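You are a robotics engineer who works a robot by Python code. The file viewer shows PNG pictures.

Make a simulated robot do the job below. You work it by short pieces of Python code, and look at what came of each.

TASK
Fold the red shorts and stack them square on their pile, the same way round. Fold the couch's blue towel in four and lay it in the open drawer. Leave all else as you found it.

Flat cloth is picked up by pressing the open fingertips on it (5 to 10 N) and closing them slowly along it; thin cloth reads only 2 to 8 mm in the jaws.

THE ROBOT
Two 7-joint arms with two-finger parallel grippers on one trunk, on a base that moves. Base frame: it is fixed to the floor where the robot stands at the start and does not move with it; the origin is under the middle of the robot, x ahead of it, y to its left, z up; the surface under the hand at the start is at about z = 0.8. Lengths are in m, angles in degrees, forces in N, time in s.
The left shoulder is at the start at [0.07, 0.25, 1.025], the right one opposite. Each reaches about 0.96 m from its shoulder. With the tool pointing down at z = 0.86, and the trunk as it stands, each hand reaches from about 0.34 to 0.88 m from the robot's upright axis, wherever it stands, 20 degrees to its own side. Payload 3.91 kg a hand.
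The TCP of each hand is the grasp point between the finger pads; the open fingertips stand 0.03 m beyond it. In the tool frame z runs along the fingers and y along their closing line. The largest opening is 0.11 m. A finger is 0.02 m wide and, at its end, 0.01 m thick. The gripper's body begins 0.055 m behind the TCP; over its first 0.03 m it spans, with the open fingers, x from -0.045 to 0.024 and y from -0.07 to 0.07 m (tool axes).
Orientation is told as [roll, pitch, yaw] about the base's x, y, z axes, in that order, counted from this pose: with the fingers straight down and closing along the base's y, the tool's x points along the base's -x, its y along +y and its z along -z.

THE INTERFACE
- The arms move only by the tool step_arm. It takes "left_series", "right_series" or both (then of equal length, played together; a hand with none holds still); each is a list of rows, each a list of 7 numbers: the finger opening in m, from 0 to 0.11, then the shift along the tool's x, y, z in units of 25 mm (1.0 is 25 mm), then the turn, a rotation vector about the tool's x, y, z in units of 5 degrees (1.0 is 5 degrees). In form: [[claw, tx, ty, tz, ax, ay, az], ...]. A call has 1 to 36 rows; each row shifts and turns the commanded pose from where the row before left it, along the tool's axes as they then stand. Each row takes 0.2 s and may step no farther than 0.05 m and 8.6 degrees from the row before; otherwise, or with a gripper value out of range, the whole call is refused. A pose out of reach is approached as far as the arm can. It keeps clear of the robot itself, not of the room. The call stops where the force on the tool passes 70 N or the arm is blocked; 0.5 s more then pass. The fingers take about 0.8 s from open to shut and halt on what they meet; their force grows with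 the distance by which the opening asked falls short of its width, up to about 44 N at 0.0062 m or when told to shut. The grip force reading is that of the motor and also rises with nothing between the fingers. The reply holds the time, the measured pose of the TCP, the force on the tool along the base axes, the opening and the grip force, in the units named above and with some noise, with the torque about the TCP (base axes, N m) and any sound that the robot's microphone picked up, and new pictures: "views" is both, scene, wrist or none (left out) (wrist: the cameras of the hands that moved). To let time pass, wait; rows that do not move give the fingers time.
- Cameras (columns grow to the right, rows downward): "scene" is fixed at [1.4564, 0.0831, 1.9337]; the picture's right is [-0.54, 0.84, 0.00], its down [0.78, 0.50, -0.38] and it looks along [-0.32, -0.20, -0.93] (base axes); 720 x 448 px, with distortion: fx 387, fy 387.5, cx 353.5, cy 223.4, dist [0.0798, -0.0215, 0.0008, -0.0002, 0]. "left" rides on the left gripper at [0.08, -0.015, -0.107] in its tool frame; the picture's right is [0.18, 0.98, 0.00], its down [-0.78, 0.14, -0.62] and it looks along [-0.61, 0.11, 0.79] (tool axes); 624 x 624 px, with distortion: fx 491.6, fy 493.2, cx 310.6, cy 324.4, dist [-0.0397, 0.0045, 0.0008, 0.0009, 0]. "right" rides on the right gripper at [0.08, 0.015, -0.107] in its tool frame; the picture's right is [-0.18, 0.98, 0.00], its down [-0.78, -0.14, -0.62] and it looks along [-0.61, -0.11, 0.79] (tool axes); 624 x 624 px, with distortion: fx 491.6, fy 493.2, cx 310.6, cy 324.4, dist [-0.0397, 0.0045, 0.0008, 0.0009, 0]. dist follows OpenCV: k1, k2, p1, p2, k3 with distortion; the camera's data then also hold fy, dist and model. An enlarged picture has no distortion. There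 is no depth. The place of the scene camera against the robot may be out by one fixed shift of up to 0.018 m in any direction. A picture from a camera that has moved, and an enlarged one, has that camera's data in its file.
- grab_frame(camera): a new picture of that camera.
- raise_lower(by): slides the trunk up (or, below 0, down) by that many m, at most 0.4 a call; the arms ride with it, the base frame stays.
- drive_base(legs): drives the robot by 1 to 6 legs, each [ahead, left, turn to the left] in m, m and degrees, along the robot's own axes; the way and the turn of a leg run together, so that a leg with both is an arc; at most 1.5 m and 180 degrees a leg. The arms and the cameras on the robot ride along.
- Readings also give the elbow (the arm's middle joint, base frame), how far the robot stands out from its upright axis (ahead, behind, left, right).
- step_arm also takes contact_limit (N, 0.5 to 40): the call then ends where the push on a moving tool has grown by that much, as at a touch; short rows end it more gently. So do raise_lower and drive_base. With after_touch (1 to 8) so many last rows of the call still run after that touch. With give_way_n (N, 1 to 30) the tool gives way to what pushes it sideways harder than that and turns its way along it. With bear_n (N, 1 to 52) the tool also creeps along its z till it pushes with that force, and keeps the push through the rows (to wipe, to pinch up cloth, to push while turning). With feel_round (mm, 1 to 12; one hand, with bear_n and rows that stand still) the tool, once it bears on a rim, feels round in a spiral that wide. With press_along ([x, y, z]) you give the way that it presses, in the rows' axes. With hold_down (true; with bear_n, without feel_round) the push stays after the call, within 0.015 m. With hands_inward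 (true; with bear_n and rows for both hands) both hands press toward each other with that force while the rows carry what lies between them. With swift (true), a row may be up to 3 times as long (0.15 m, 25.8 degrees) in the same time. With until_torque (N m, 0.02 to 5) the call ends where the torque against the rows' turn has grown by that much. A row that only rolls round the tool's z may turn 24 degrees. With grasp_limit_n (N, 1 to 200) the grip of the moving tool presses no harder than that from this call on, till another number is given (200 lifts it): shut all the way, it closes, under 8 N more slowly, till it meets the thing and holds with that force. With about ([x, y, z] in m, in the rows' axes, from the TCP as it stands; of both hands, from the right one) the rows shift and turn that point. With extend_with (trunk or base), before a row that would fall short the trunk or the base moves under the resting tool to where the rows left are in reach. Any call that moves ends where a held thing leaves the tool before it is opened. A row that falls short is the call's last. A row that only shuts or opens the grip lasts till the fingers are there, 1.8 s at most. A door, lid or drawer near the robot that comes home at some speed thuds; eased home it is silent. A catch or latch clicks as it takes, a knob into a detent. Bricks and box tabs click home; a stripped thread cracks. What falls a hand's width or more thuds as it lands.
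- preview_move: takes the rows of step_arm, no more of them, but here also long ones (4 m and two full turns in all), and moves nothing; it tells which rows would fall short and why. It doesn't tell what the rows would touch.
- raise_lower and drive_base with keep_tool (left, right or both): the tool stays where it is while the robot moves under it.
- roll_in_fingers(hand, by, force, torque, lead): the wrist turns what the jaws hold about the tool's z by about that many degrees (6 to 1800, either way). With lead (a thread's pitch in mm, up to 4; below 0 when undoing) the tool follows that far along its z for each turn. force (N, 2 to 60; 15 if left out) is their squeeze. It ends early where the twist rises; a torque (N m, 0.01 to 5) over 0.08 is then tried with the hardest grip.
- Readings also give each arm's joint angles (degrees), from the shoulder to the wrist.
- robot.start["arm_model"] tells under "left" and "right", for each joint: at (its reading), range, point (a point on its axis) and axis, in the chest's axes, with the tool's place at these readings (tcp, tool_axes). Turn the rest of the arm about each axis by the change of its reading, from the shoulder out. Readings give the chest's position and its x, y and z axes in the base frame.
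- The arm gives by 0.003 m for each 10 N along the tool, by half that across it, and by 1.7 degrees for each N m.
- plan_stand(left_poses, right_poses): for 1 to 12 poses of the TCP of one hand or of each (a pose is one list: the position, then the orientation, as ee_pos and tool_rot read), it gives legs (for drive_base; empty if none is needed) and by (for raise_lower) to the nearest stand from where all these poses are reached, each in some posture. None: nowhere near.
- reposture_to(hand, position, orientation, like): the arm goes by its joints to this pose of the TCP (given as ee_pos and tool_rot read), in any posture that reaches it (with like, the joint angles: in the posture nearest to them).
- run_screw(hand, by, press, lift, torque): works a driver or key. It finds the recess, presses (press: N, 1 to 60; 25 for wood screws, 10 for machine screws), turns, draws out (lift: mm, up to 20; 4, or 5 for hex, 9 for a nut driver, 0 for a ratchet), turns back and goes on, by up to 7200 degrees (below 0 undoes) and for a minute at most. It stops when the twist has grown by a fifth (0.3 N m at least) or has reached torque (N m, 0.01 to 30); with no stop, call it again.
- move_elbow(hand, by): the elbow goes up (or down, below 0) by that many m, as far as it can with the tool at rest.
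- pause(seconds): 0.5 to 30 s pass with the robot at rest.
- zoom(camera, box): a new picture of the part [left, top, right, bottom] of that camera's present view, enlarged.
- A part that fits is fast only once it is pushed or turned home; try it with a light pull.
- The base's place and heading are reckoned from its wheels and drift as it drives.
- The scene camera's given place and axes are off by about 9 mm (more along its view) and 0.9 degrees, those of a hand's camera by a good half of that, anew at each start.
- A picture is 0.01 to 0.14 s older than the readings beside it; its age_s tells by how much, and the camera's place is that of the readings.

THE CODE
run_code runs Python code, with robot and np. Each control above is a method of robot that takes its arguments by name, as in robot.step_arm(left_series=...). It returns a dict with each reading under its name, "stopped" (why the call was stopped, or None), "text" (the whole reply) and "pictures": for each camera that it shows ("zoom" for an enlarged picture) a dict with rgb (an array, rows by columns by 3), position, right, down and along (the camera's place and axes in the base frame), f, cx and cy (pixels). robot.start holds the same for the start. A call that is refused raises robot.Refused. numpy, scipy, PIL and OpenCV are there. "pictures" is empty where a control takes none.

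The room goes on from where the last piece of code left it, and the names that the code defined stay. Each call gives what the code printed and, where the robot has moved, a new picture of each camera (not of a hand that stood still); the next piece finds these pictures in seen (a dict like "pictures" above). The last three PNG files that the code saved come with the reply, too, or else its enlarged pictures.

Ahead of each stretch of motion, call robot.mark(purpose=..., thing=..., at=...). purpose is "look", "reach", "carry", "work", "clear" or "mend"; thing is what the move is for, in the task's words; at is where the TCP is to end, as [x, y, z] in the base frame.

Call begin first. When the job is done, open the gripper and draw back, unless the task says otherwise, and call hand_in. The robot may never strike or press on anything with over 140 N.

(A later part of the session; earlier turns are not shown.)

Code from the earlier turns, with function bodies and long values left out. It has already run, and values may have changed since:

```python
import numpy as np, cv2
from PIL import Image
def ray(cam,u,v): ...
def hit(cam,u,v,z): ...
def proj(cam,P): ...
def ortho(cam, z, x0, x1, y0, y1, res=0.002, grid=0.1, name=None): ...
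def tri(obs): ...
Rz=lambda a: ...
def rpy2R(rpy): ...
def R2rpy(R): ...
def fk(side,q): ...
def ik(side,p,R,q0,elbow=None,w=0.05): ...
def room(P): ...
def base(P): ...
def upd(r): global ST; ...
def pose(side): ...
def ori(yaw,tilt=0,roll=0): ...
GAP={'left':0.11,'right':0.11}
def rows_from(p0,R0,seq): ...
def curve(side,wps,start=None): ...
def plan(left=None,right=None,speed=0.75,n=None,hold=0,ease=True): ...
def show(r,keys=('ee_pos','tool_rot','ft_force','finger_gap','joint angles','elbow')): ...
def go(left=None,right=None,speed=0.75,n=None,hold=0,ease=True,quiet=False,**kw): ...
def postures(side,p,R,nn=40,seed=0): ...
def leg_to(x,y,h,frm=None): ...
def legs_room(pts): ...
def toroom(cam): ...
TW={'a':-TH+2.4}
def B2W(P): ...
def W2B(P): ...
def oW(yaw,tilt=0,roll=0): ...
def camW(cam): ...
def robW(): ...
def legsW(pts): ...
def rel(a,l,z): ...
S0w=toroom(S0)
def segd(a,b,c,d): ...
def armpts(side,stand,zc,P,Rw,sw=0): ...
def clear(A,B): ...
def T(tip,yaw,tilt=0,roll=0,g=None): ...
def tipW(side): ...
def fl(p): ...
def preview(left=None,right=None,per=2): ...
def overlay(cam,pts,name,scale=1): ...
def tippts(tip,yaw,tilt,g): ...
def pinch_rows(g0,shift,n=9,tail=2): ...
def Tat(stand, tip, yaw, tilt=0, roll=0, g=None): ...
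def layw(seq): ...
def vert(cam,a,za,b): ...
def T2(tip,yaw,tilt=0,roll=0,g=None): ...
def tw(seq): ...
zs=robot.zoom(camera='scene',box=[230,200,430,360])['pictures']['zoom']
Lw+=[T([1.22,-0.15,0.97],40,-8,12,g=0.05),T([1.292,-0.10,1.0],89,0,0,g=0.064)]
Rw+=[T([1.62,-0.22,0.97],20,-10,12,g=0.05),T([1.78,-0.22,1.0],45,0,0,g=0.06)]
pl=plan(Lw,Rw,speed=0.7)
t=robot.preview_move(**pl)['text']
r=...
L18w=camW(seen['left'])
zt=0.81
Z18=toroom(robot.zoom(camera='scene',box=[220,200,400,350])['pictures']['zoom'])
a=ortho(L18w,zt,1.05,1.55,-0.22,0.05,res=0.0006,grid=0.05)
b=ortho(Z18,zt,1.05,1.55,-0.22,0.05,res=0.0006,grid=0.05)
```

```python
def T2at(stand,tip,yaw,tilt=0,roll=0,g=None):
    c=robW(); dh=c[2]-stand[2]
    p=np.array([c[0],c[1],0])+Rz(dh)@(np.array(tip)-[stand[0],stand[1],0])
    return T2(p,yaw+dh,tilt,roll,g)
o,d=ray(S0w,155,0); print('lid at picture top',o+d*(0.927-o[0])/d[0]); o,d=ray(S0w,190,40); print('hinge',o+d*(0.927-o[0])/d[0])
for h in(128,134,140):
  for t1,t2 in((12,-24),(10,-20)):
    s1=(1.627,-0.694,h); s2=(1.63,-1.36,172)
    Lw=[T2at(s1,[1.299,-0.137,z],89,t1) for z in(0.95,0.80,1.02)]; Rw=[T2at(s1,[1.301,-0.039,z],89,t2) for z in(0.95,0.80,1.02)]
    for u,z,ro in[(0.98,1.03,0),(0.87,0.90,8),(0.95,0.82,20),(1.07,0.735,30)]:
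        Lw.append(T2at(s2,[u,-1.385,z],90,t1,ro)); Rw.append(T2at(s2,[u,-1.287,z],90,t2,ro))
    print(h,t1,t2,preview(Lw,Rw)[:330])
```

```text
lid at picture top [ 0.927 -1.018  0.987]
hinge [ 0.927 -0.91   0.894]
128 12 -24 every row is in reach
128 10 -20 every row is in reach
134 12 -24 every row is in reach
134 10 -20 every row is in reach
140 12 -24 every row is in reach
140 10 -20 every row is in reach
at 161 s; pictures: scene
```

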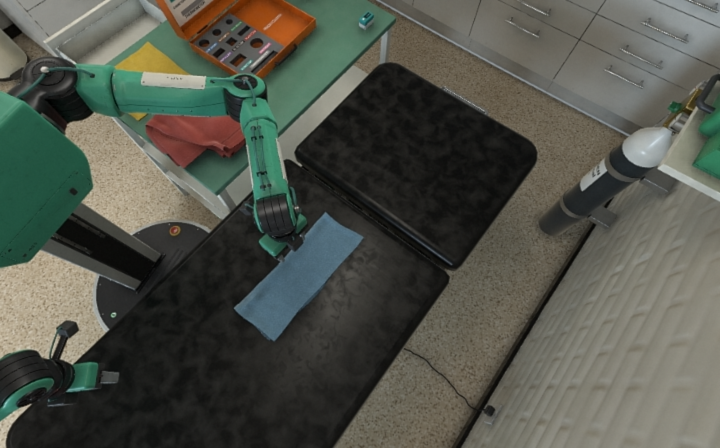

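```python
robot.mark(purpose='reach',thing='blue towel (middle of the folded strip)',at=fl(T([1.299,-0.137,0.806],89,11)[0]))
r=upd(robot.drive_base(legs=[[0,0,30]],keep_tool='left')); print(r['stopped'],robW(),tipW('left'),tipW('right'))
Lw=[T([1.296,-0.135,0.96],89,8,g=0.066),T([1.298,-0.137,0.905],89,11,g=0.066)]
Rw=[T([1.42,-0.05,0.96],84,-14,g=0.066),T([1.30,-0.035,0.905],89,-23,g=0.066)]
t=robot.preview_move(**plan(Lw,Rw))['text']; print(t)
if not r['stopped'] and t.startswith('every'):
    r=go(Lw,Rw,speed=0.6,hold=1,quiet=True); show(r,('ft_force','finger_gap','joint angles')); print(tipW('left'),tipW('right'))
```

```text
None [  1.627  -0.694 133.9  ] [ 1.287 -0.101  0.999] [ 1.518 -0.207  0.999]
every row is in reach
t 169.7 stopped: None
  left {'ft_force': [-0.1, 0.3, 0.3], 'finger_gap': 0.065, 'joint angles': [72.0, -1.2, -79.2, 70.7, 64.6, -84.2, 25.1]}
  right {'ft_force': [-0.1, 0.6, 0.7], 'finger_gap': 0.0652, 'joint angles': [84.3, 28.3, -98.3, 54.8, -66.3, 86.3, -111.8]}
   left joints allow a turn about the tool's z of: [200.0, -170.0] | right joints allow a turn about the tool's z of: [300.0, -60.0] | trunk travel left (down, up): [-0.659, 0.281] | robot x, y, heading: [1.5955, -0.9014, 125.8] | stands out: [0.83, 0.29, 0.31, 0.5] | chest position: [1.5927, -0.899, 1.225]
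[ 1.298 -0.137  0.905] [ 1.3   -0.035  0.904]
at 170 s; pictures: scene, right, left
```

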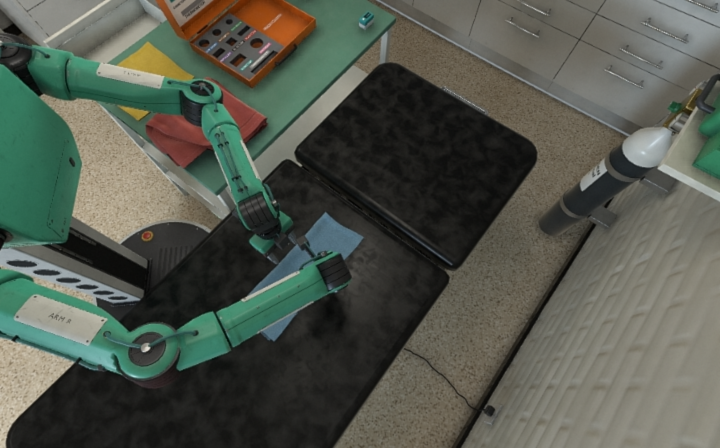

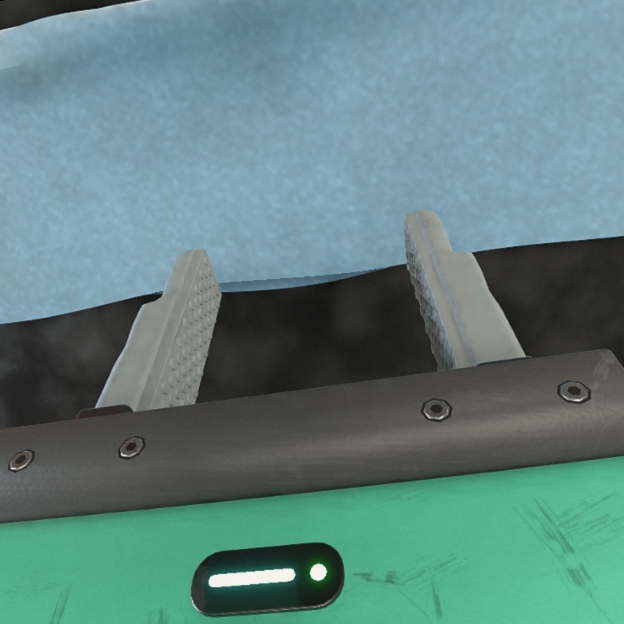

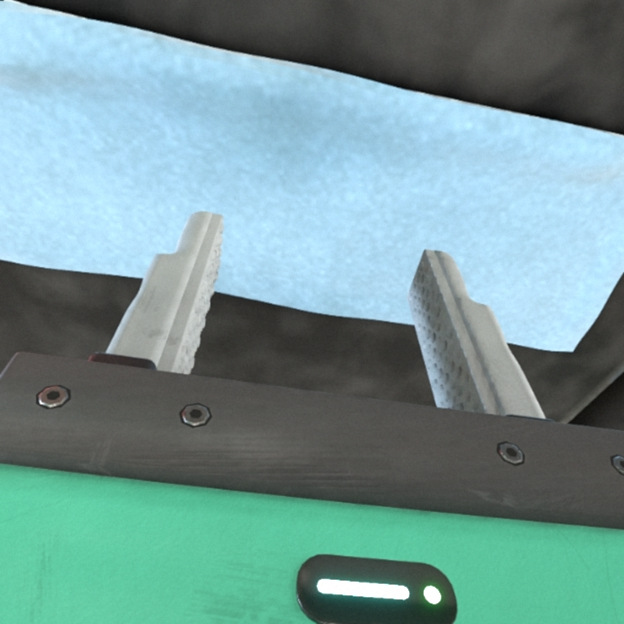

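```python
L19w=camW(seen['left']); R19w=camW(seen['right']); zt=0.81
print('L corner',hit(L19w,573,352,zt),'was [1.088 -0.011]','edge',hit(L19w,622,275,zt),'fold',hit(L19w,330,71,zt),'free',hit(L19w,310,313,zt))
print('R free',hit(R19w,310,277,zt),hit(R19w,300,287,zt),'fold',hit(R19w,140,1,zt))
a=ortho(L19w,zt,1.05,1.55,-0.22,0.05,res=0.0006,grid=0.05); b=ortho(R19w,zt,1.05,1.55,-0.22,0.05,res=0.0006,grid=0.05)
Image.fromarray(np.vstack([a,b])).save('c.png')
# where the left fingertips show in the right camera, to tie the two arms together
print(proj(R19w,[tipW('left')]),proj(L19w,[tipW('right')]))
```

```text
L corner [ 1.094 -0.006  0.81 ] was [1.088 -0.011] edge [ 1.106 -0.078  0.81 ] fold [ 1.296 -0.159  0.81 ] free [ 1.28  -0.009  0.81 ]
R free [ 1.311 -0.014  0.81 ] [ 1.317 -0.009  0.81 ] fold [ 1.367 -0.157  0.81 ]
[[ 253.159 -105.856]] [[271.215 417.611]]
at 170 s; pictures: c.png
```

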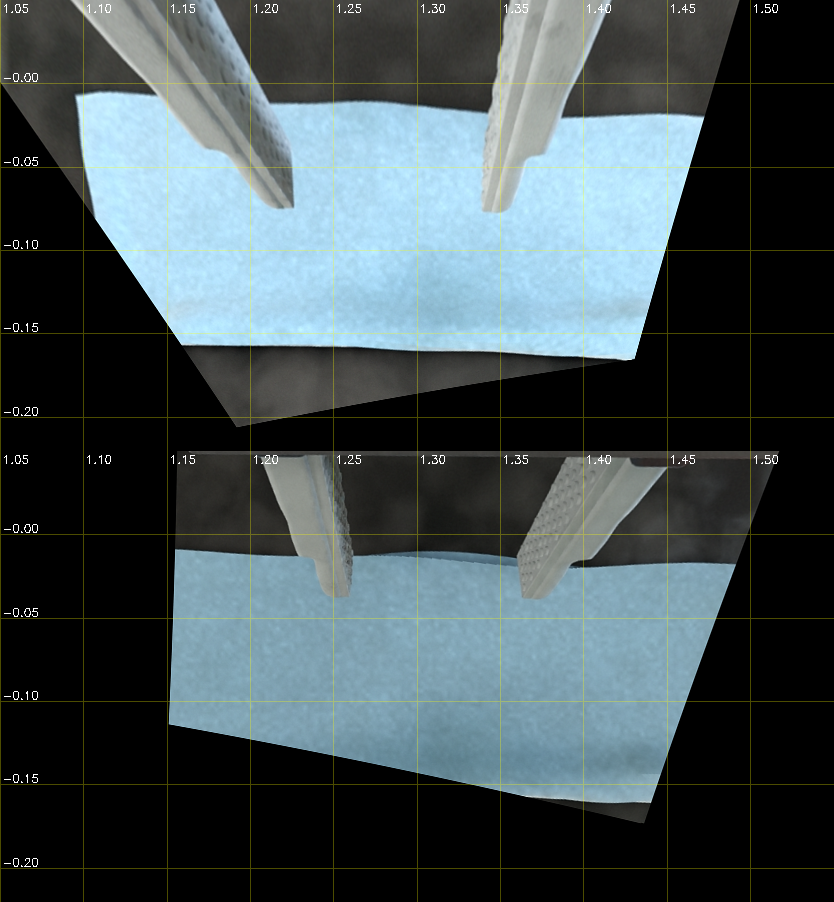

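```python
Lw=[T([1.300,-0.136,0.828],88.5,11)]; Rw=[T([1.302,-0.039,0.830],88.5,-23)]
Lw2=[T([1.300,-0.136,0.800],88.5,11)]; Rw2=[T([1.302,-0.039,0.802],88.5,-23)]
t=robot.preview_move(**plan(Lw+Lw2,Rw+Rw2))['text']; print(t)
if t.startswith('every'):
    r=go(Lw,Rw,n=5,quiet=True)
    r=go(Lw2,Rw2,n=4,ease=False,contact_limit=3,quiet=True); print(r['stopped'],tipW('left'),tipW('right'))
    still=[[0.066,0,0,0,0,0,0]]*4
    r=upd(robot.step_arm(left_series=still,right_series=still,bear_n=8)); show(r,('ft_force','torque')); print(tipW('left'),tipW('right'))
    if min(r['left_ft_force'][2],r['right_ft_force'][2])>5:
        robot.mark(purpose='work',thing='blue towel (second fold)',at=fl(pose('left')[0]))
        r=upd(robot.step_arm(left_series=pinch_rows(0.066,0,n=9),right_series=pinch_rows(0.066,0,n=9),bear_n=8)); GAP['left']=GAP['right']=0
        show(r,('ft_force','finger_gap','finger_force')); print(tipW('left'),tipW('right'))
```

```text
every row is in reach
stopped in row 4 (right hand): the force on the tool changed by as much as was asked; the commanded pose now lies on the row's line, as far along as the tool got [ 1.3   -0.136  0.808] [ 1.301 -0.039  0.81 ]
t 174.8 stopped: None
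  left {'ft_force': [0.9, -1.0, 6.9], 'torque': [-0.07, 0.03, 0.0]}
  right {'ft_force': [-0.5, 1.9, 6.8], 'torque': [-0.06, -0.08, 0.05]}
   left joints allow a turn about the tool's z of: [190.0, -170.0] | right joints allow a turn about the tool's z of: [300.0, -50.0] | trunk travel left (down, up): [-0.659, 0.281] | robot x, y, heading: [1.5955, -0.9014, 125.8] | stands out: [0.82, 0.29, 0.31, 0.48] | chest position: [1.5935, -0.9007, 1.2241]
[ 1.3   -0.136  0.807] [ 1.301 -0.04   0.809]
t 178.8 stopped: None
  left {'ft_force': [0.1, 0.7, 8.3], 'finger_gap': 0.0084, 'finger_force': 43.6}
  right {'ft_force': [-0.8, 0.4, 9.1], 'finger_gap': 0.0083, 'finger_force': 43.6}
   left joints allow a turn about the tool's z of: [190.0, -170.0] | right joints allow a turn about the tool's z of: [300.0, -50.0] | trunk travel left (down, up): [-0.659, 0.281] | robot x, y, heading: [1.5954, -0.9014, 125.8] | stands out: [0.82, 0.29, 0.31, 0.48] | chest position: [1.5934, -0.9012, 1.2241]
[ 1.3   -0.136  0.807] [ 1.301 -0.041  0.809]
at 179 s; pictures: scene, right, left
```

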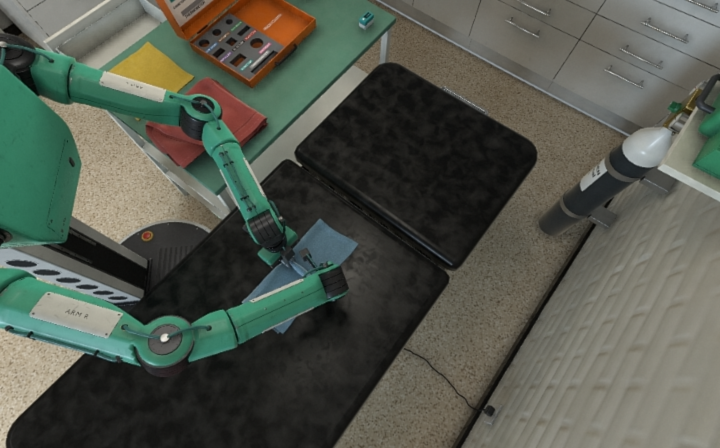

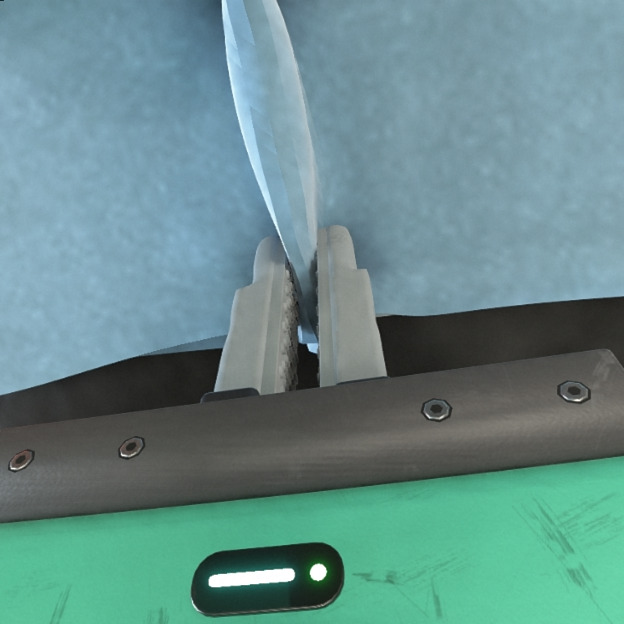

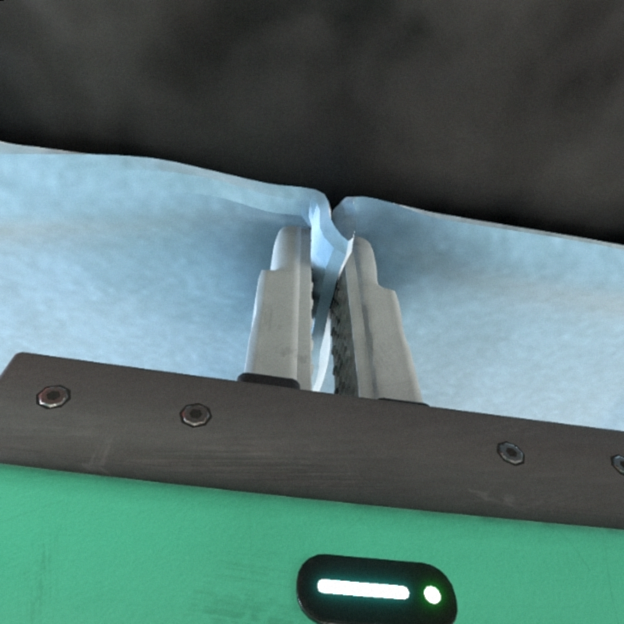

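```python
stand=(1.645,-1.38,172); HS=0.048
def pair(m,yaw,roll=0,g=None,t1=11,t2=-23):
    e=Rz(yaw)@[HS,0,0]; m=np.array(m,float)
    return T2(m-e,yaw,t1,roll,g),T2(m+e+[0,0,0.002],yaw,t2,roll,g)
def pairs(seq):
    P=[pair(*s) for s in seq]; return [p[0] for p in P],[p[1] for p in P]
c=robW(); dh=c[2]-stand[2]
m0=np.array([1.3005,-0.0885,0.99]); m1=np.array([c[0],c[1],0])+Rz(dh)@(np.array([1.07,-1.32,1.12])-[stand[0],stand[1],0])
seq=[([1.3005,-0.0885,0.90],88.7),(m0,88.7)]
for s,zs_ in[(0.15,0.5),(0.5,0.9),(1,1)]:
    m=m0+(m1-m0)*s; m[2]=m0[2]+(m1[2]-m0[2])*zs_; seq.append((m,88.7+(dh+1.3)*s))
pl=plan(*pairs(seq),speed=0.55); t=robot.preview_move(**pl)['text']; print(len(pl['left_series']),t,m1)
if t.startswith('every'):
    robot.mark(purpose='carry',thing='blue towel (to the open drawer)',at=fl(W2B([1.07,-1.37,0.77])))
    r=go(*pairs(seq),speed=0.55,quiet=True); show(r,('ft_force','finger_gap','joint angles','elbow')); print(tipW('left'),tipW('right'))
    zs=robot.zoom(camera='scene',box=[150,130,350,290])['pictures']['zoom']; Image.fromarray(zs['rgb']).save('a.png')
```

```text
20 every row is in reach [ 1.212 -0.291  1.12 ]
t 183.9 stopped: None
  left {'ft_force': [1.6, 1.7, -0.5], 'finger_gap': 0.0083, 'joint angles': [84.5, 28.6, -65.9, 100.2, 90.9, -101.2, -10.7], 'elbow': [0.9989, -0.8032, 1.1978]}
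  right {'ft_force': [-1.9, -0.3, 0.0], 'finger_gap': 0.0078, 'joint angles': [104.3, 30.2, -95.0, 94.7, -64.1, 72.6, -36.6], 'elbow': [1.7069, -0.315, 1.3111]}
   left joints allow a turn about the tool's z of: [160.0, -180.0] | right joints allow a turn about the tool's z of: [240.0, -140.0] | trunk travel left (down, up): [-0.659, 0.281] | robot x, y, heading: [1.5955, -0.9014, 125.8] | stands out: [0.65, 0.29, 0.5, 0.51] | chest position: [1.5918, -0.9002, 1.2241]
[ 1.182 -0.327  1.117] [ 1.242 -0.255  1.117]
at 184 s; pictures: scene, right, left, a.png
```

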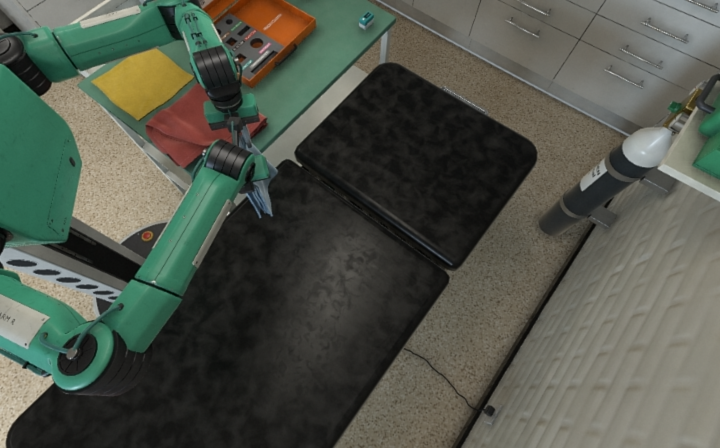

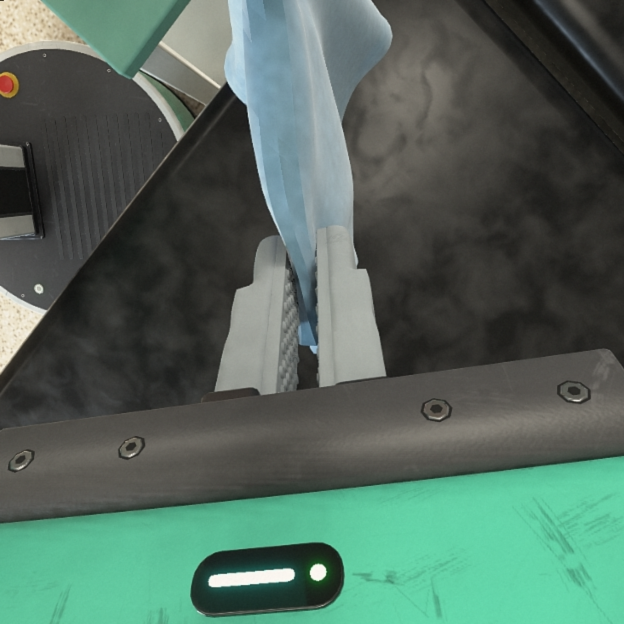

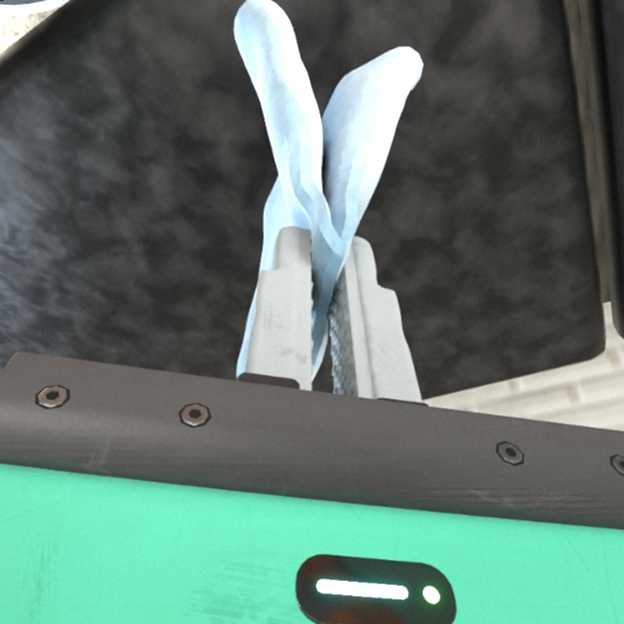

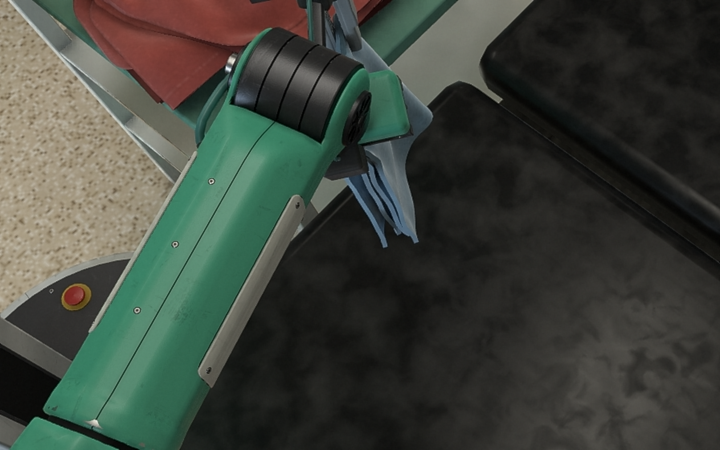

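```python
L=legsW([(1.652,-0.92,148),(1.647,-1.38,172.8)]); print(L)
r=upd(robot.drive_base(legs=L)); show(r,('finger_gap','elbow')); print(robW(),tipW('left'),tipW('right'))
zs=robot.zoom(camera='scene',box=[0,0,200,125])['pictures']['zoom']; Image.fromarray(zs['rgb']).save('a.png')
```

```text
[[-0.1620338592855255, 0.16021452478106538, 14.199999999999989], [-0.15077165469324535, 0.4384382731369233, 24.80000000000001]]
t 189.2 stopped: None
  left {'finger_gap': 0.0083, 'elbow': [0.966, -1.8739, 1.1981]}
  right {'finger_gap': 0.0078, 'elbow': [1.2379, -1.0568, 1.3111]}
   trunk travel left (down, up): [-0.66, 0.28] | robot x, y, heading: [1.4996, -1.5939, 162.7] | stands out: [0.65, 0.29, 0.5, 0.51] | chest position: [1.4981, -1.5955, 1.2242]
[  1.629  -1.393 170.7  ] [ 1.055 -1.369  1.117] [ 1.058 -1.274  1.118]
at 189 s; pictures: scene, right, left, a.png
```

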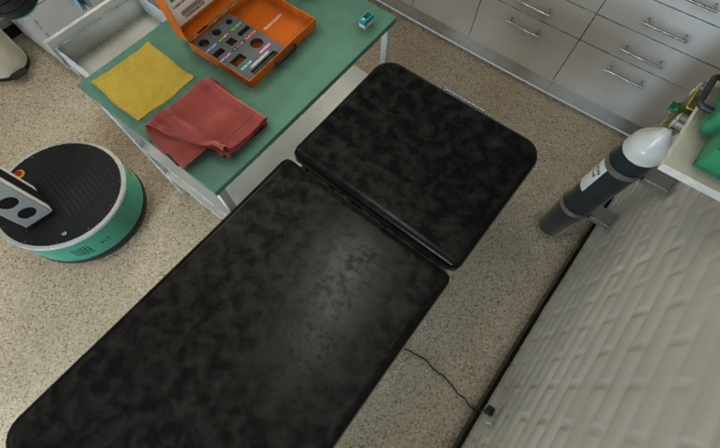

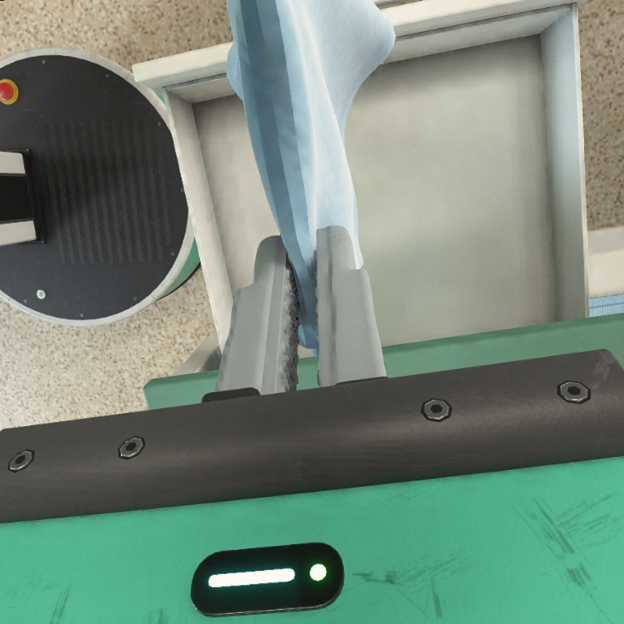

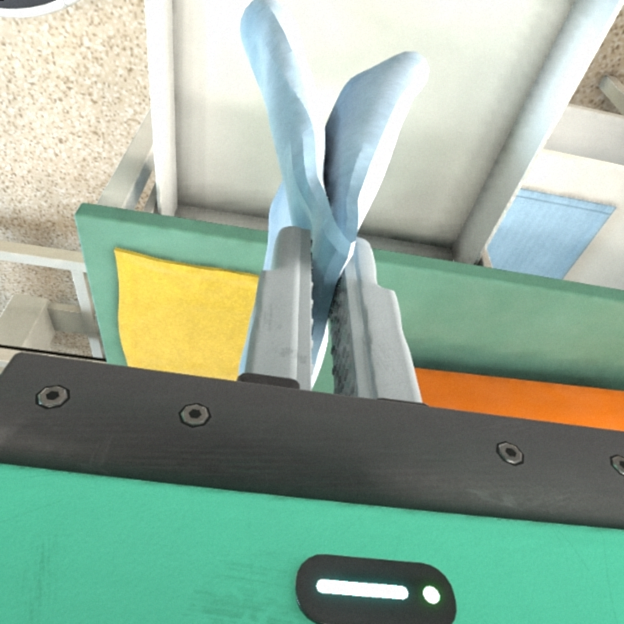

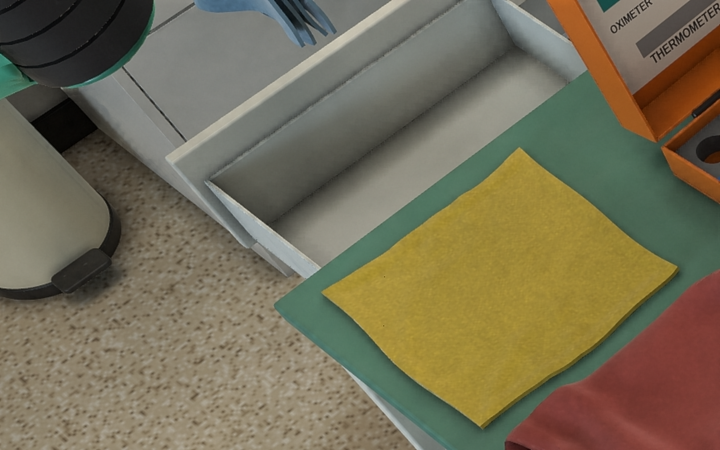

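```python
L20w=camW(seen['left']); R20w=camW(seen['right']); Z20=toroom(zs)
print(L20w['position'],R20w['position'])
print('table corner tri',*tri([(L20w,80,203),(R20w,144,381)]))
tcR=hit(R20w,144,385,0.834); tcL=hit(L20w,77,212,0.834); tcS=hit(Z20,273,304,0.834); print(tcR,tcL,tcS)
print('edge R',hit(R20w,622,325,0.834),'edge L',hit(L20w,622,297,0.834))
Z20s=dict(Z20); Z20s['position']=Z20['position']+(tcR-tcS)
for nm,a,b in[('front top +u outer',(133,66),(164,157)),('floor +u front',(193,102),(270,225)),('floor -u front',(541,33),(514,47)),('wall top +u front',(166,89),(206,180))]:
    print(nm,*tri([(R20w,*a),(Z20s,*b)]))
for z in(0.68,0.70,0.72): print(z,'back floor',hit(L20w,178,205,z),hit(L20w,452,248,z),'front floor',hit(R20w,193,102,z),hit(R20w,541,33,z))
print('-u wall top',hit(R20w,578,10,0.77),hit(R20w,588,315,0.77),'front inner top',hit(R20w,400,28,0.795),hit(R20w,150,79,0.795))
print('lid top edge',[hit(L20w,520,379,z) for z in(1.05,1.10,1.15)],[hit(L20w,520,379,z) for z in(0.9,)])
a=ortho(R20w,0.70,0.7,1.35,-1.55,-1.05,res=0.001,grid=0.05); b=ortho(L20w,0.70,0.7,1.35,-1.55,-1.05,res=0.001,grid=0.05)
Image.fromarray(np.hstack([a,b])).save('c.png')
```

```text
[ 1.066 -1.473  1.238] [ 1.042 -1.293  1.275]
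table corner tri [ 1.273 -1.148  0.828] [array([-3.2,  0.6]), array([ 3. , -1.1])]
[ 1.275 -1.146  0.834] [ 1.272 -1.143  0.834] [ 1.281 -1.116  0.834]
edge R [ 0.82  -1.13   0.834] edge L [ 0.666 -1.129  0.834]
front top +u outer [ 1.219 -1.439  0.797] [array([-1.8, -0.5]), array([1.9, 0.1])]
floor +u front [ 1.191 -1.416  0.693] [array([5.2, 1.3]), array([-5.9,  0.6])]
floor -u front [ 0.826 -1.41   0.695] [array([-8.2,  1.6]), array([ 4. , -5.2])]
wall top +u front [ 1.204 -1.422  0.765] [array([-2.3, -0.6]), array([ 2.5, -0. ])]
0.68 back floor [ 1.207 -1.052  0.68 ] [ 0.815 -1.045  0.68 ] front floor [ 1.2   -1.422  0.68 ] [ 0.812 -1.413  0.68 ]
0.7 back floor [ 1.202 -1.067  0.7  ] [ 0.824 -1.06   0.7  ] front floor [ 1.195 -1.418  0.7  ] [ 0.82  -1.409  0.7  ]
0.72 back floor [ 1.197 -1.082  0.72 ] [ 0.833 -1.075  0.72 ] front floor [ 1.19  -1.413  0.72 ] [ 0.828 -1.405  0.72 ]
-u wall top [ 0.813 -1.408  0.77 ] [ 0.821 -1.123  0.77 ] front inner top [ 0.975 -1.418  0.795] [ 1.205 -1.425  0.795]
lid top edge [array([ 0.899, -1.232,  1.05 ]), array([ 0.943, -1.297,  1.1  ]), array([ 0.987, -1.361,  1.15 ])] [array([ 0.765, -1.04 ,  0.9  ])]
at 189 s; pictures: c.png
```

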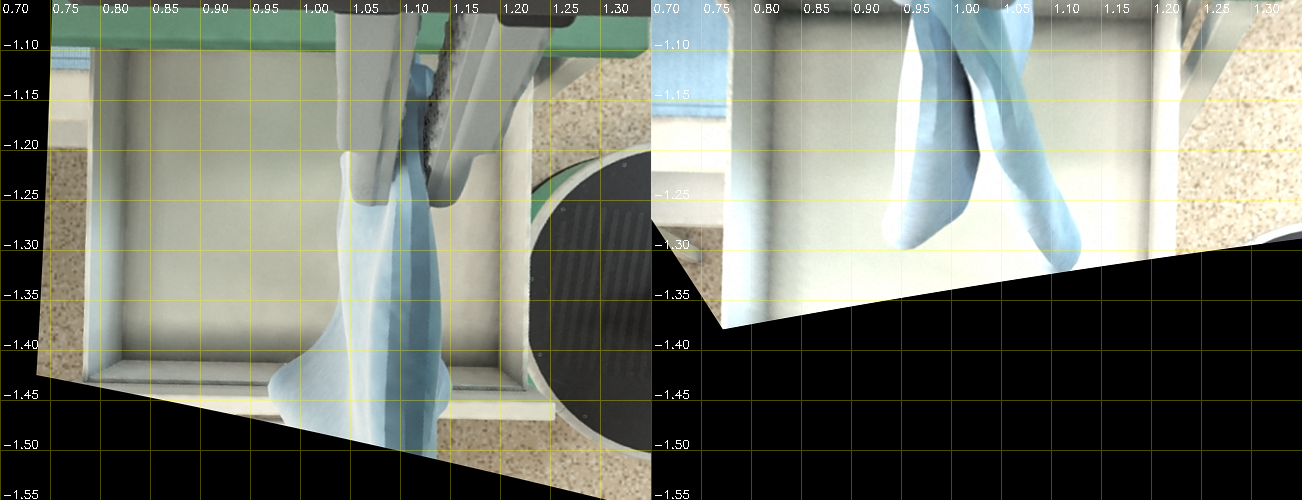

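```python
for p in[(657,140),(575,0),(625,125),(548,0)]:
    o,d=ray(Z20s,*p); print('lid',o+d*(0.92-o[0])/d[0])
def boxpts(lo,hi,n=7): return np.array(np.meshgrid(*[np.linspace(a,b,n) for a,b in zip(lo,hi)])).reshape(3,-1).T
def handpts(side,g=0.03):
    cy=-0.015 if side=='left' else 0.015
    return {'fingers':boxpts([-0.01,-g/2-0.016,-0.055],[0.01,g/2+0.016,0.03]),'body':boxpts([-0.045,-0.07,-0.085],[0.024,0.07,-0.055]),'body2':boxpts([-0.04,-0.07,-0.125],[0.04,0.07,-0.085]),
            'wrist':boxpts([-0.06,-0.06,-0.25],[0.06,0.06,-0.125]),'cam':boxpts([0.062,cy-0.025,-0.15],[0.12,cy+0.025,-0.09])}
OBS={'wall+u':([1.195,-1.42,0.65],[1.212,-1.1,0.767]),'wall-u':([0.808,-1.42,0.65],[0.825,-1.1,0.767]),'boxfront':([0.8,-1.425,0.65],[1.21,-1.412,0.767]),'front':([0.79,-1.445,0.65],[1.225,-1.42,0.799]),'table':([0.3,-1.142,0.79],[1.28,-0.5,0.836]),'lid':([0.55,-1.08,0.9],[0.925,-0.95,1.18])}
def clr(side,w,g=0.012):
    p,R,_=w; best={}
    for nm,P in handpts(side,g).items():
        W=(Rz(TW['a'])@(p+P@R.T).T).T+TW['t']
        for on,(lo,hi) in OBS.items():
            dd=np.linalg.norm(np.maximum(np.maximum(np.array(lo)-W,W-np.array(hi)),0),axis=1).min(); best[(nm,on)]=dd
    k=sorted(best,key=best.get)[:2]; return [(a,b,round(float(best[(a,b)]),3)) for a,b in k]
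zf=0.695; vm=lambda u:-1.300-0.024*(u-1.0)
path=[(0.98,0.29,8),(0.885,0.225,15),(0.89,0.178,16),(0.95,0.152,16),(1.01,0.125,16),(1.058,0.078,16),(1.083,0.028,15)]
seq=[([u,vm(u),zf+h],88.6,ro) for u,h,ro in path]
Lw,Rw=pairs(seq)
for a,l,r_ in zip(path,Lw,Rw): print(a,clr('left',l),clr('right',r_))
for u,h,ro in[(1.085,0.032,15),(1.10,0.042,10),(1.118,0.048,5)]:
    l,r_=pair([u,vm(u),zf+h],88.6,ro); print((u,h,ro),clr('left',l,0.03),clr('right',r_,0.03))
print(robot.preview_move(**plan(Lw,Rw))['text'])
```

```text
lid [ 0.92  -0.961  0.88 ]
lid [ 0.92  -0.989  1.02 ]
lid [ 0.92  -1.015  0.867]
lid [ 0.92  -1.045  0.992]
(0.98, 0.29, 8) [('fingers', 'front', 0.191), ('fingers', 'boxfront', 0.22)] [('wrist', 'lid', 0.037), ('body2', 'lid', 0.073)]
(0.885, 0.225, 15) [('fingers', 'front', 0.13), ('fingers', 'boxfront', 0.156)] [('wrist', 'lid', 0.005), ('body2', 'lid', 0.071)]
(0.89, 0.178, 16) [('fingers', 'front', 0.092), ('fingers', 'boxfront', 0.113)] [('wrist', 'lid', 0.005), ('body2', 'lid', 0.071)]
(0.95, 0.152, 16) [('fingers', 'front', 0.075), ('fingers', 'boxfront', 0.091)] [('wrist', 'lid', 0.034), ('body', 'table', 0.063)]
(1.01, 0.125, 16) [('fingers', 'front', 0.063), ('fingers', 'boxfront', 0.07)] [('body', 'table', 0.045), ('body2', 'table', 0.062)]
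(1.058, 0.078, 16) [('body', 'front', 0.042), ('fingers', 'boxfront', 0.051)] [('body', 'table', 0.028), ('body2', 'table', 0.032)]
(1.083, 0.028, 15) [('body2', 'front', 0.01), ('cam', 'front', 0.014)] [('wrist', 'table', 0.0), ('body2', 'table', 0.017)]
(1.085, 0.032, 15) [('body2', 'front', 0.013), ('cam', 'front', 0.018)] [('wrist', 'table', 0.0), ('body2', 'table', 0.017)]
(1.1, 0.042, 10) [('body', 'front', 0.028), ('body2', 'front', 0.03)] [('wrist', 'table', 0.01), ('body2', 'table', 0.022)]
(1.118, 0.048, 5) [('body', 'front', 0.032), ('body2', 'front', 0.043)] [('wrist', 'table', 0.023), ('body', 'table', 0.025)]
every row is in reach
at 191 s; pictures: scene
```

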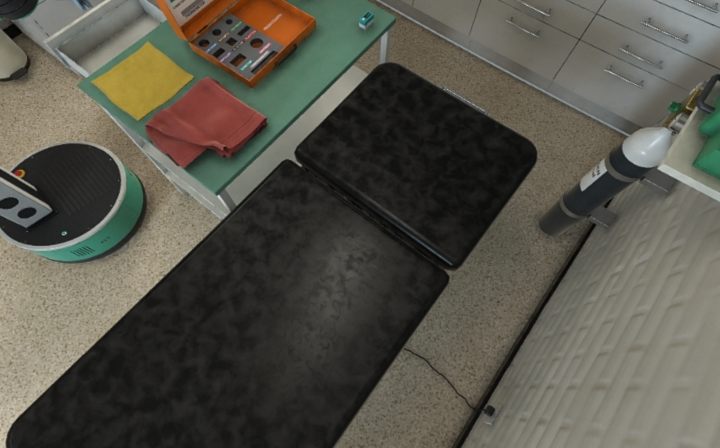

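```python
path=[(0.99,0.30,8,-0.020,15,-19),(0.895,0.228,16,-0.020,17,-16),(0.895,0.180,17,-0.018,17,-16),(0.95,0.153,17,-0.012,15,-18),(1.01,0.125,16,-0.007,12,-20)]
end=[(1.058,0.08,14,-0.004,10,-21),(1.088,0.031,11,-0.003,9,-21)]
mk=lambda P:pairs([([u,vm(u)+dv,zf+h],88.6,ro,None,t1,t2) for u,h,ro,dv,t1,t2 in P])
Lw,Rw=mk(path+end)
for a,l,r_ in zip(path+end,Lw,Rw): print(a,clr('left',l)[0],clr('right',r_)[0])
t=robot.preview_move(**plan(Lw,Rw))['text']; print(t)
if t.startswith('every'):
    robot.mark(purpose='carry',thing='blue towel (lay in the open drawer)',at=fl(Lw[-1][0]))
    r=go(*mk(path),speed=0.45,quiet=True); show(r,('ft_force','finger_gap')); print(tipW('left'),tipW('right'))
    zs=robot.zoom(camera='scene',box=[20,0,200,112])['pictures']['zoom']; Image.fromarray(zs['rgb']).save('a.png')
```

```text
(0.99, 0.3, 8, -0.02, 15, -19) ('fingers', 'front', 0.195) ('wrist', 'lid', 0.073)
(0.895, 0.228, 16, -0.02, 17, -16) ('fingers', 'front', 0.123) ('wrist', 'lid', 0.055)
(0.895, 0.18, 17, -0.018, 17, -16) ('fingers', 'front', 0.081) ('wrist', 'lid', 0.053)
(0.95, 0.153, 17, -0.012, 15, -18) ('fingers', 'front', 0.065) ('wrist', 'lid', 0.06)
(1.01, 0.125, 16, -0.007, 12, -20) ('fingers', 'front', 0.056) ('body', 'table', 0.056)
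(1.058, 0.08, 14, -0.004, 10, -21) ('body', 'front', 0.045) ('body', 'table', 0.037)
(1.088, 0.031, 11, -0.003, 9, -21) ('body2', 'front', 0.02) ('wrist', 'table', 0.006)
every row is in reach
t 196.7 stopped: None
  left {'ft_force': [0.3, 1.2, 0.2], 'finger_gap': 0.0083}
  right {'ft_force': [-1.0, -0.1, -0.1], 'finger_gap': 0.0078}
   left joints allow a turn about the tool's z of: [170.0, -240.0] | right joints allow a turn about the tool's z of: [210.0, -140.0] | trunk travel left (down, up): [-0.66, 0.28] | robot x, y, heading: [1.4996, -1.5939, 162.6] | stands out: [0.68, 0.29, 0.5, 0.5] | chest position: [1.4981, -1.5947, 1.2246]
[ 1.009 -1.353  0.82 ] [ 1.011 -1.258  0.822]
at 197 s; pictures: scene, right, left, a.png
```

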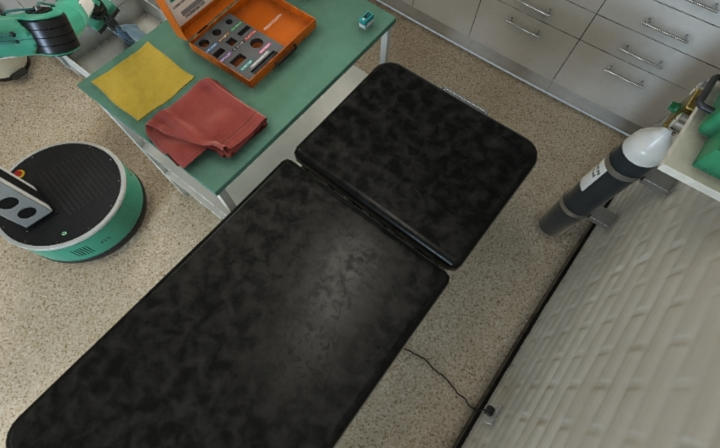

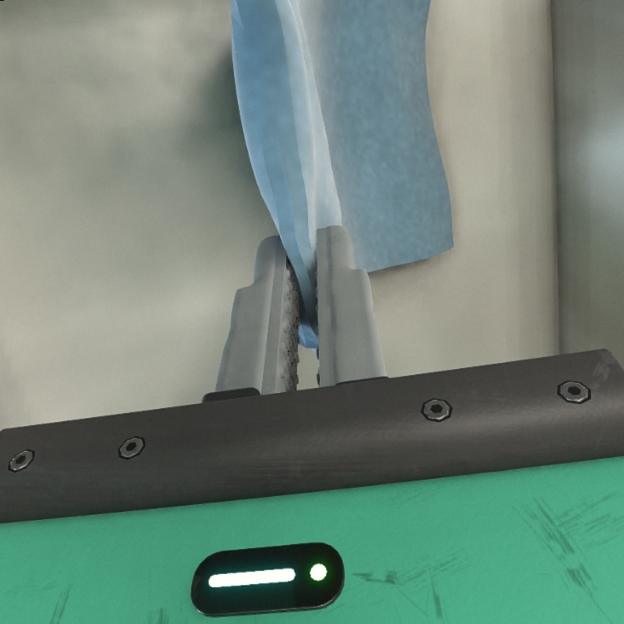

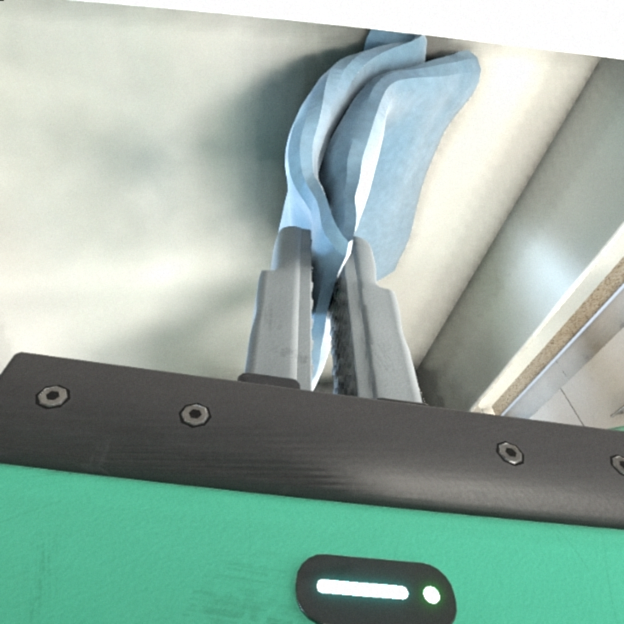

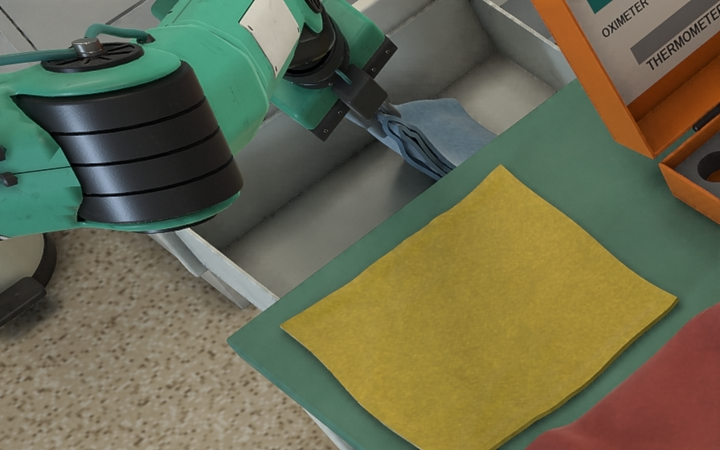

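```python
L21w=camW(seen['left']); R21w=camW(seen['right']); print(L21w['position'],R21w['position'])
zz=robot.zoom(camera='left',box=[270,0,510,240])['pictures']['zoom']; Image.fromarray(zz['rgb'][::-1,::-1]).save('a.png')
for p in[(478,60),(425,38),(367,32),(362,50),(412,35)]: print(p,hit(L21w,*p,0.70))
print('R',hit(R21w,454,246,0.70),hit(R21w,430,0,0.70),'wall foot',hit(R21w,556,200,0.695),hit(L21w,470,285,0.695))
zz=robot.zoom(camera='scene',box=[95,5,165,50])['pictures']['zoom']; Image.fromarray(zz['rgb']).save('b.png')
```

```text
[ 1.052 -1.461  0.93 ] [ 1.039 -1.288  0.976]
(478, 60) [ 0.893 -1.37   0.7  ]
(425, 38) [ 0.927 -1.378  0.7  ]
(367, 32) [ 0.957 -1.379  0.7  ]
(362, 50) [ 0.957 -1.371  0.7  ]
(412, 35) [ 0.934 -1.379  0.7  ]
R [ 0.899 -1.223  0.7  ] [ 0.898 -1.357  0.7  ] wall foot [ 0.823 -1.236  0.695] [ 0.815 -1.191  0.695]
at 197 s; pictures: a.png, b.png
```

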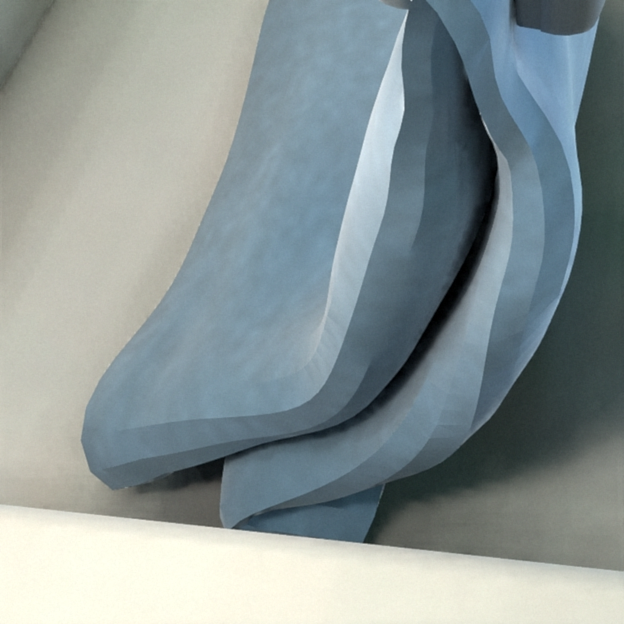

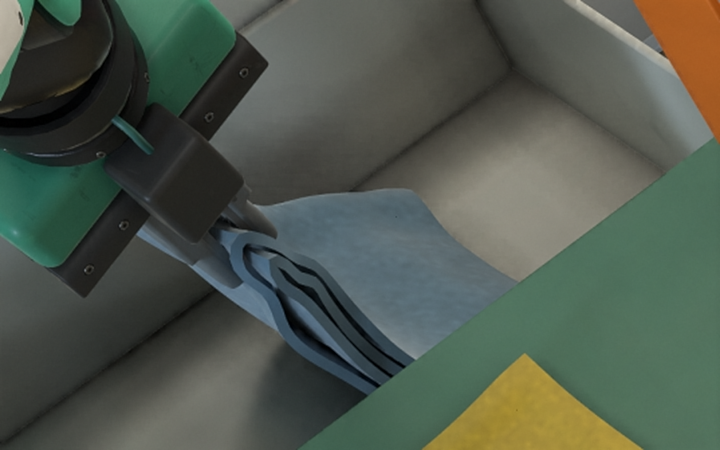

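```python
mid=[(1.045,0.145,18,-0.006,12,-20),(1.088,0.122,16,-0.005,11,-20),(1.112,0.075,13,-0.004,10,-21)]
end=[(1.118,0.033,10,-0.003,9,-21)]
Lw,Rw=mk(mid+end)
for a,l,r_ in zip(mid+end,Lw,Rw): print(a,clr('left',l),clr('right',r_))
t=robot.preview_move(**plan(Lw,Rw))['text']; print(t)
if t.startswith('every'):
    r=go(*mk(mid),speed=0.4,quiet=True); print(tipW('left'),tipW('right'))
    Lmid=robot.grab_frame(camera='left')['pictures']['left']; Image.fromarray(Lmid['rgb'][::-1,::-1]).save('a.png')
    zs=robot.zoom(camera='scene',box=[60,5,170,74])['pictures']['zoom']; Image.fromarray(zs['rgb']).save('b.png')
```

```text
(1.045, 0.145, 18, -0.006, 12, -20) [('fingers', 'front', 0.063), ('fingers', 'boxfront', 0.079)] [('body', 'table', 0.066), ('body2', 'table', 0.085)]
(1.088, 0.122, 16, -0.005, 11, -20) [('fingers', 'front', 0.056), ('fingers', 'boxfront', 0.063)] [('body', 'table', 0.054), ('body2', 'table', 0.069)]
(1.112, 0.075, 13, -0.004, 10, -21) [('body', 'front', 0.041), ('fingers', 'boxfront', 0.046)] [('body', 'table', 0.037), ('body2', 'table', 0.042)]
(1.118, 0.033, 10, -0.003, 9, -21) [('body2', 'front', 0.023), ('body', 'front', 0.026)] [('wrist', 'table', 0.008), ('body', 'wall+u', 0.013)]
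every row is in reach
[ 1.112 -1.354  0.769] [ 1.113 -1.259  0.772]
at 199 s; pictures: scene, right, left, a.png, b.png
```

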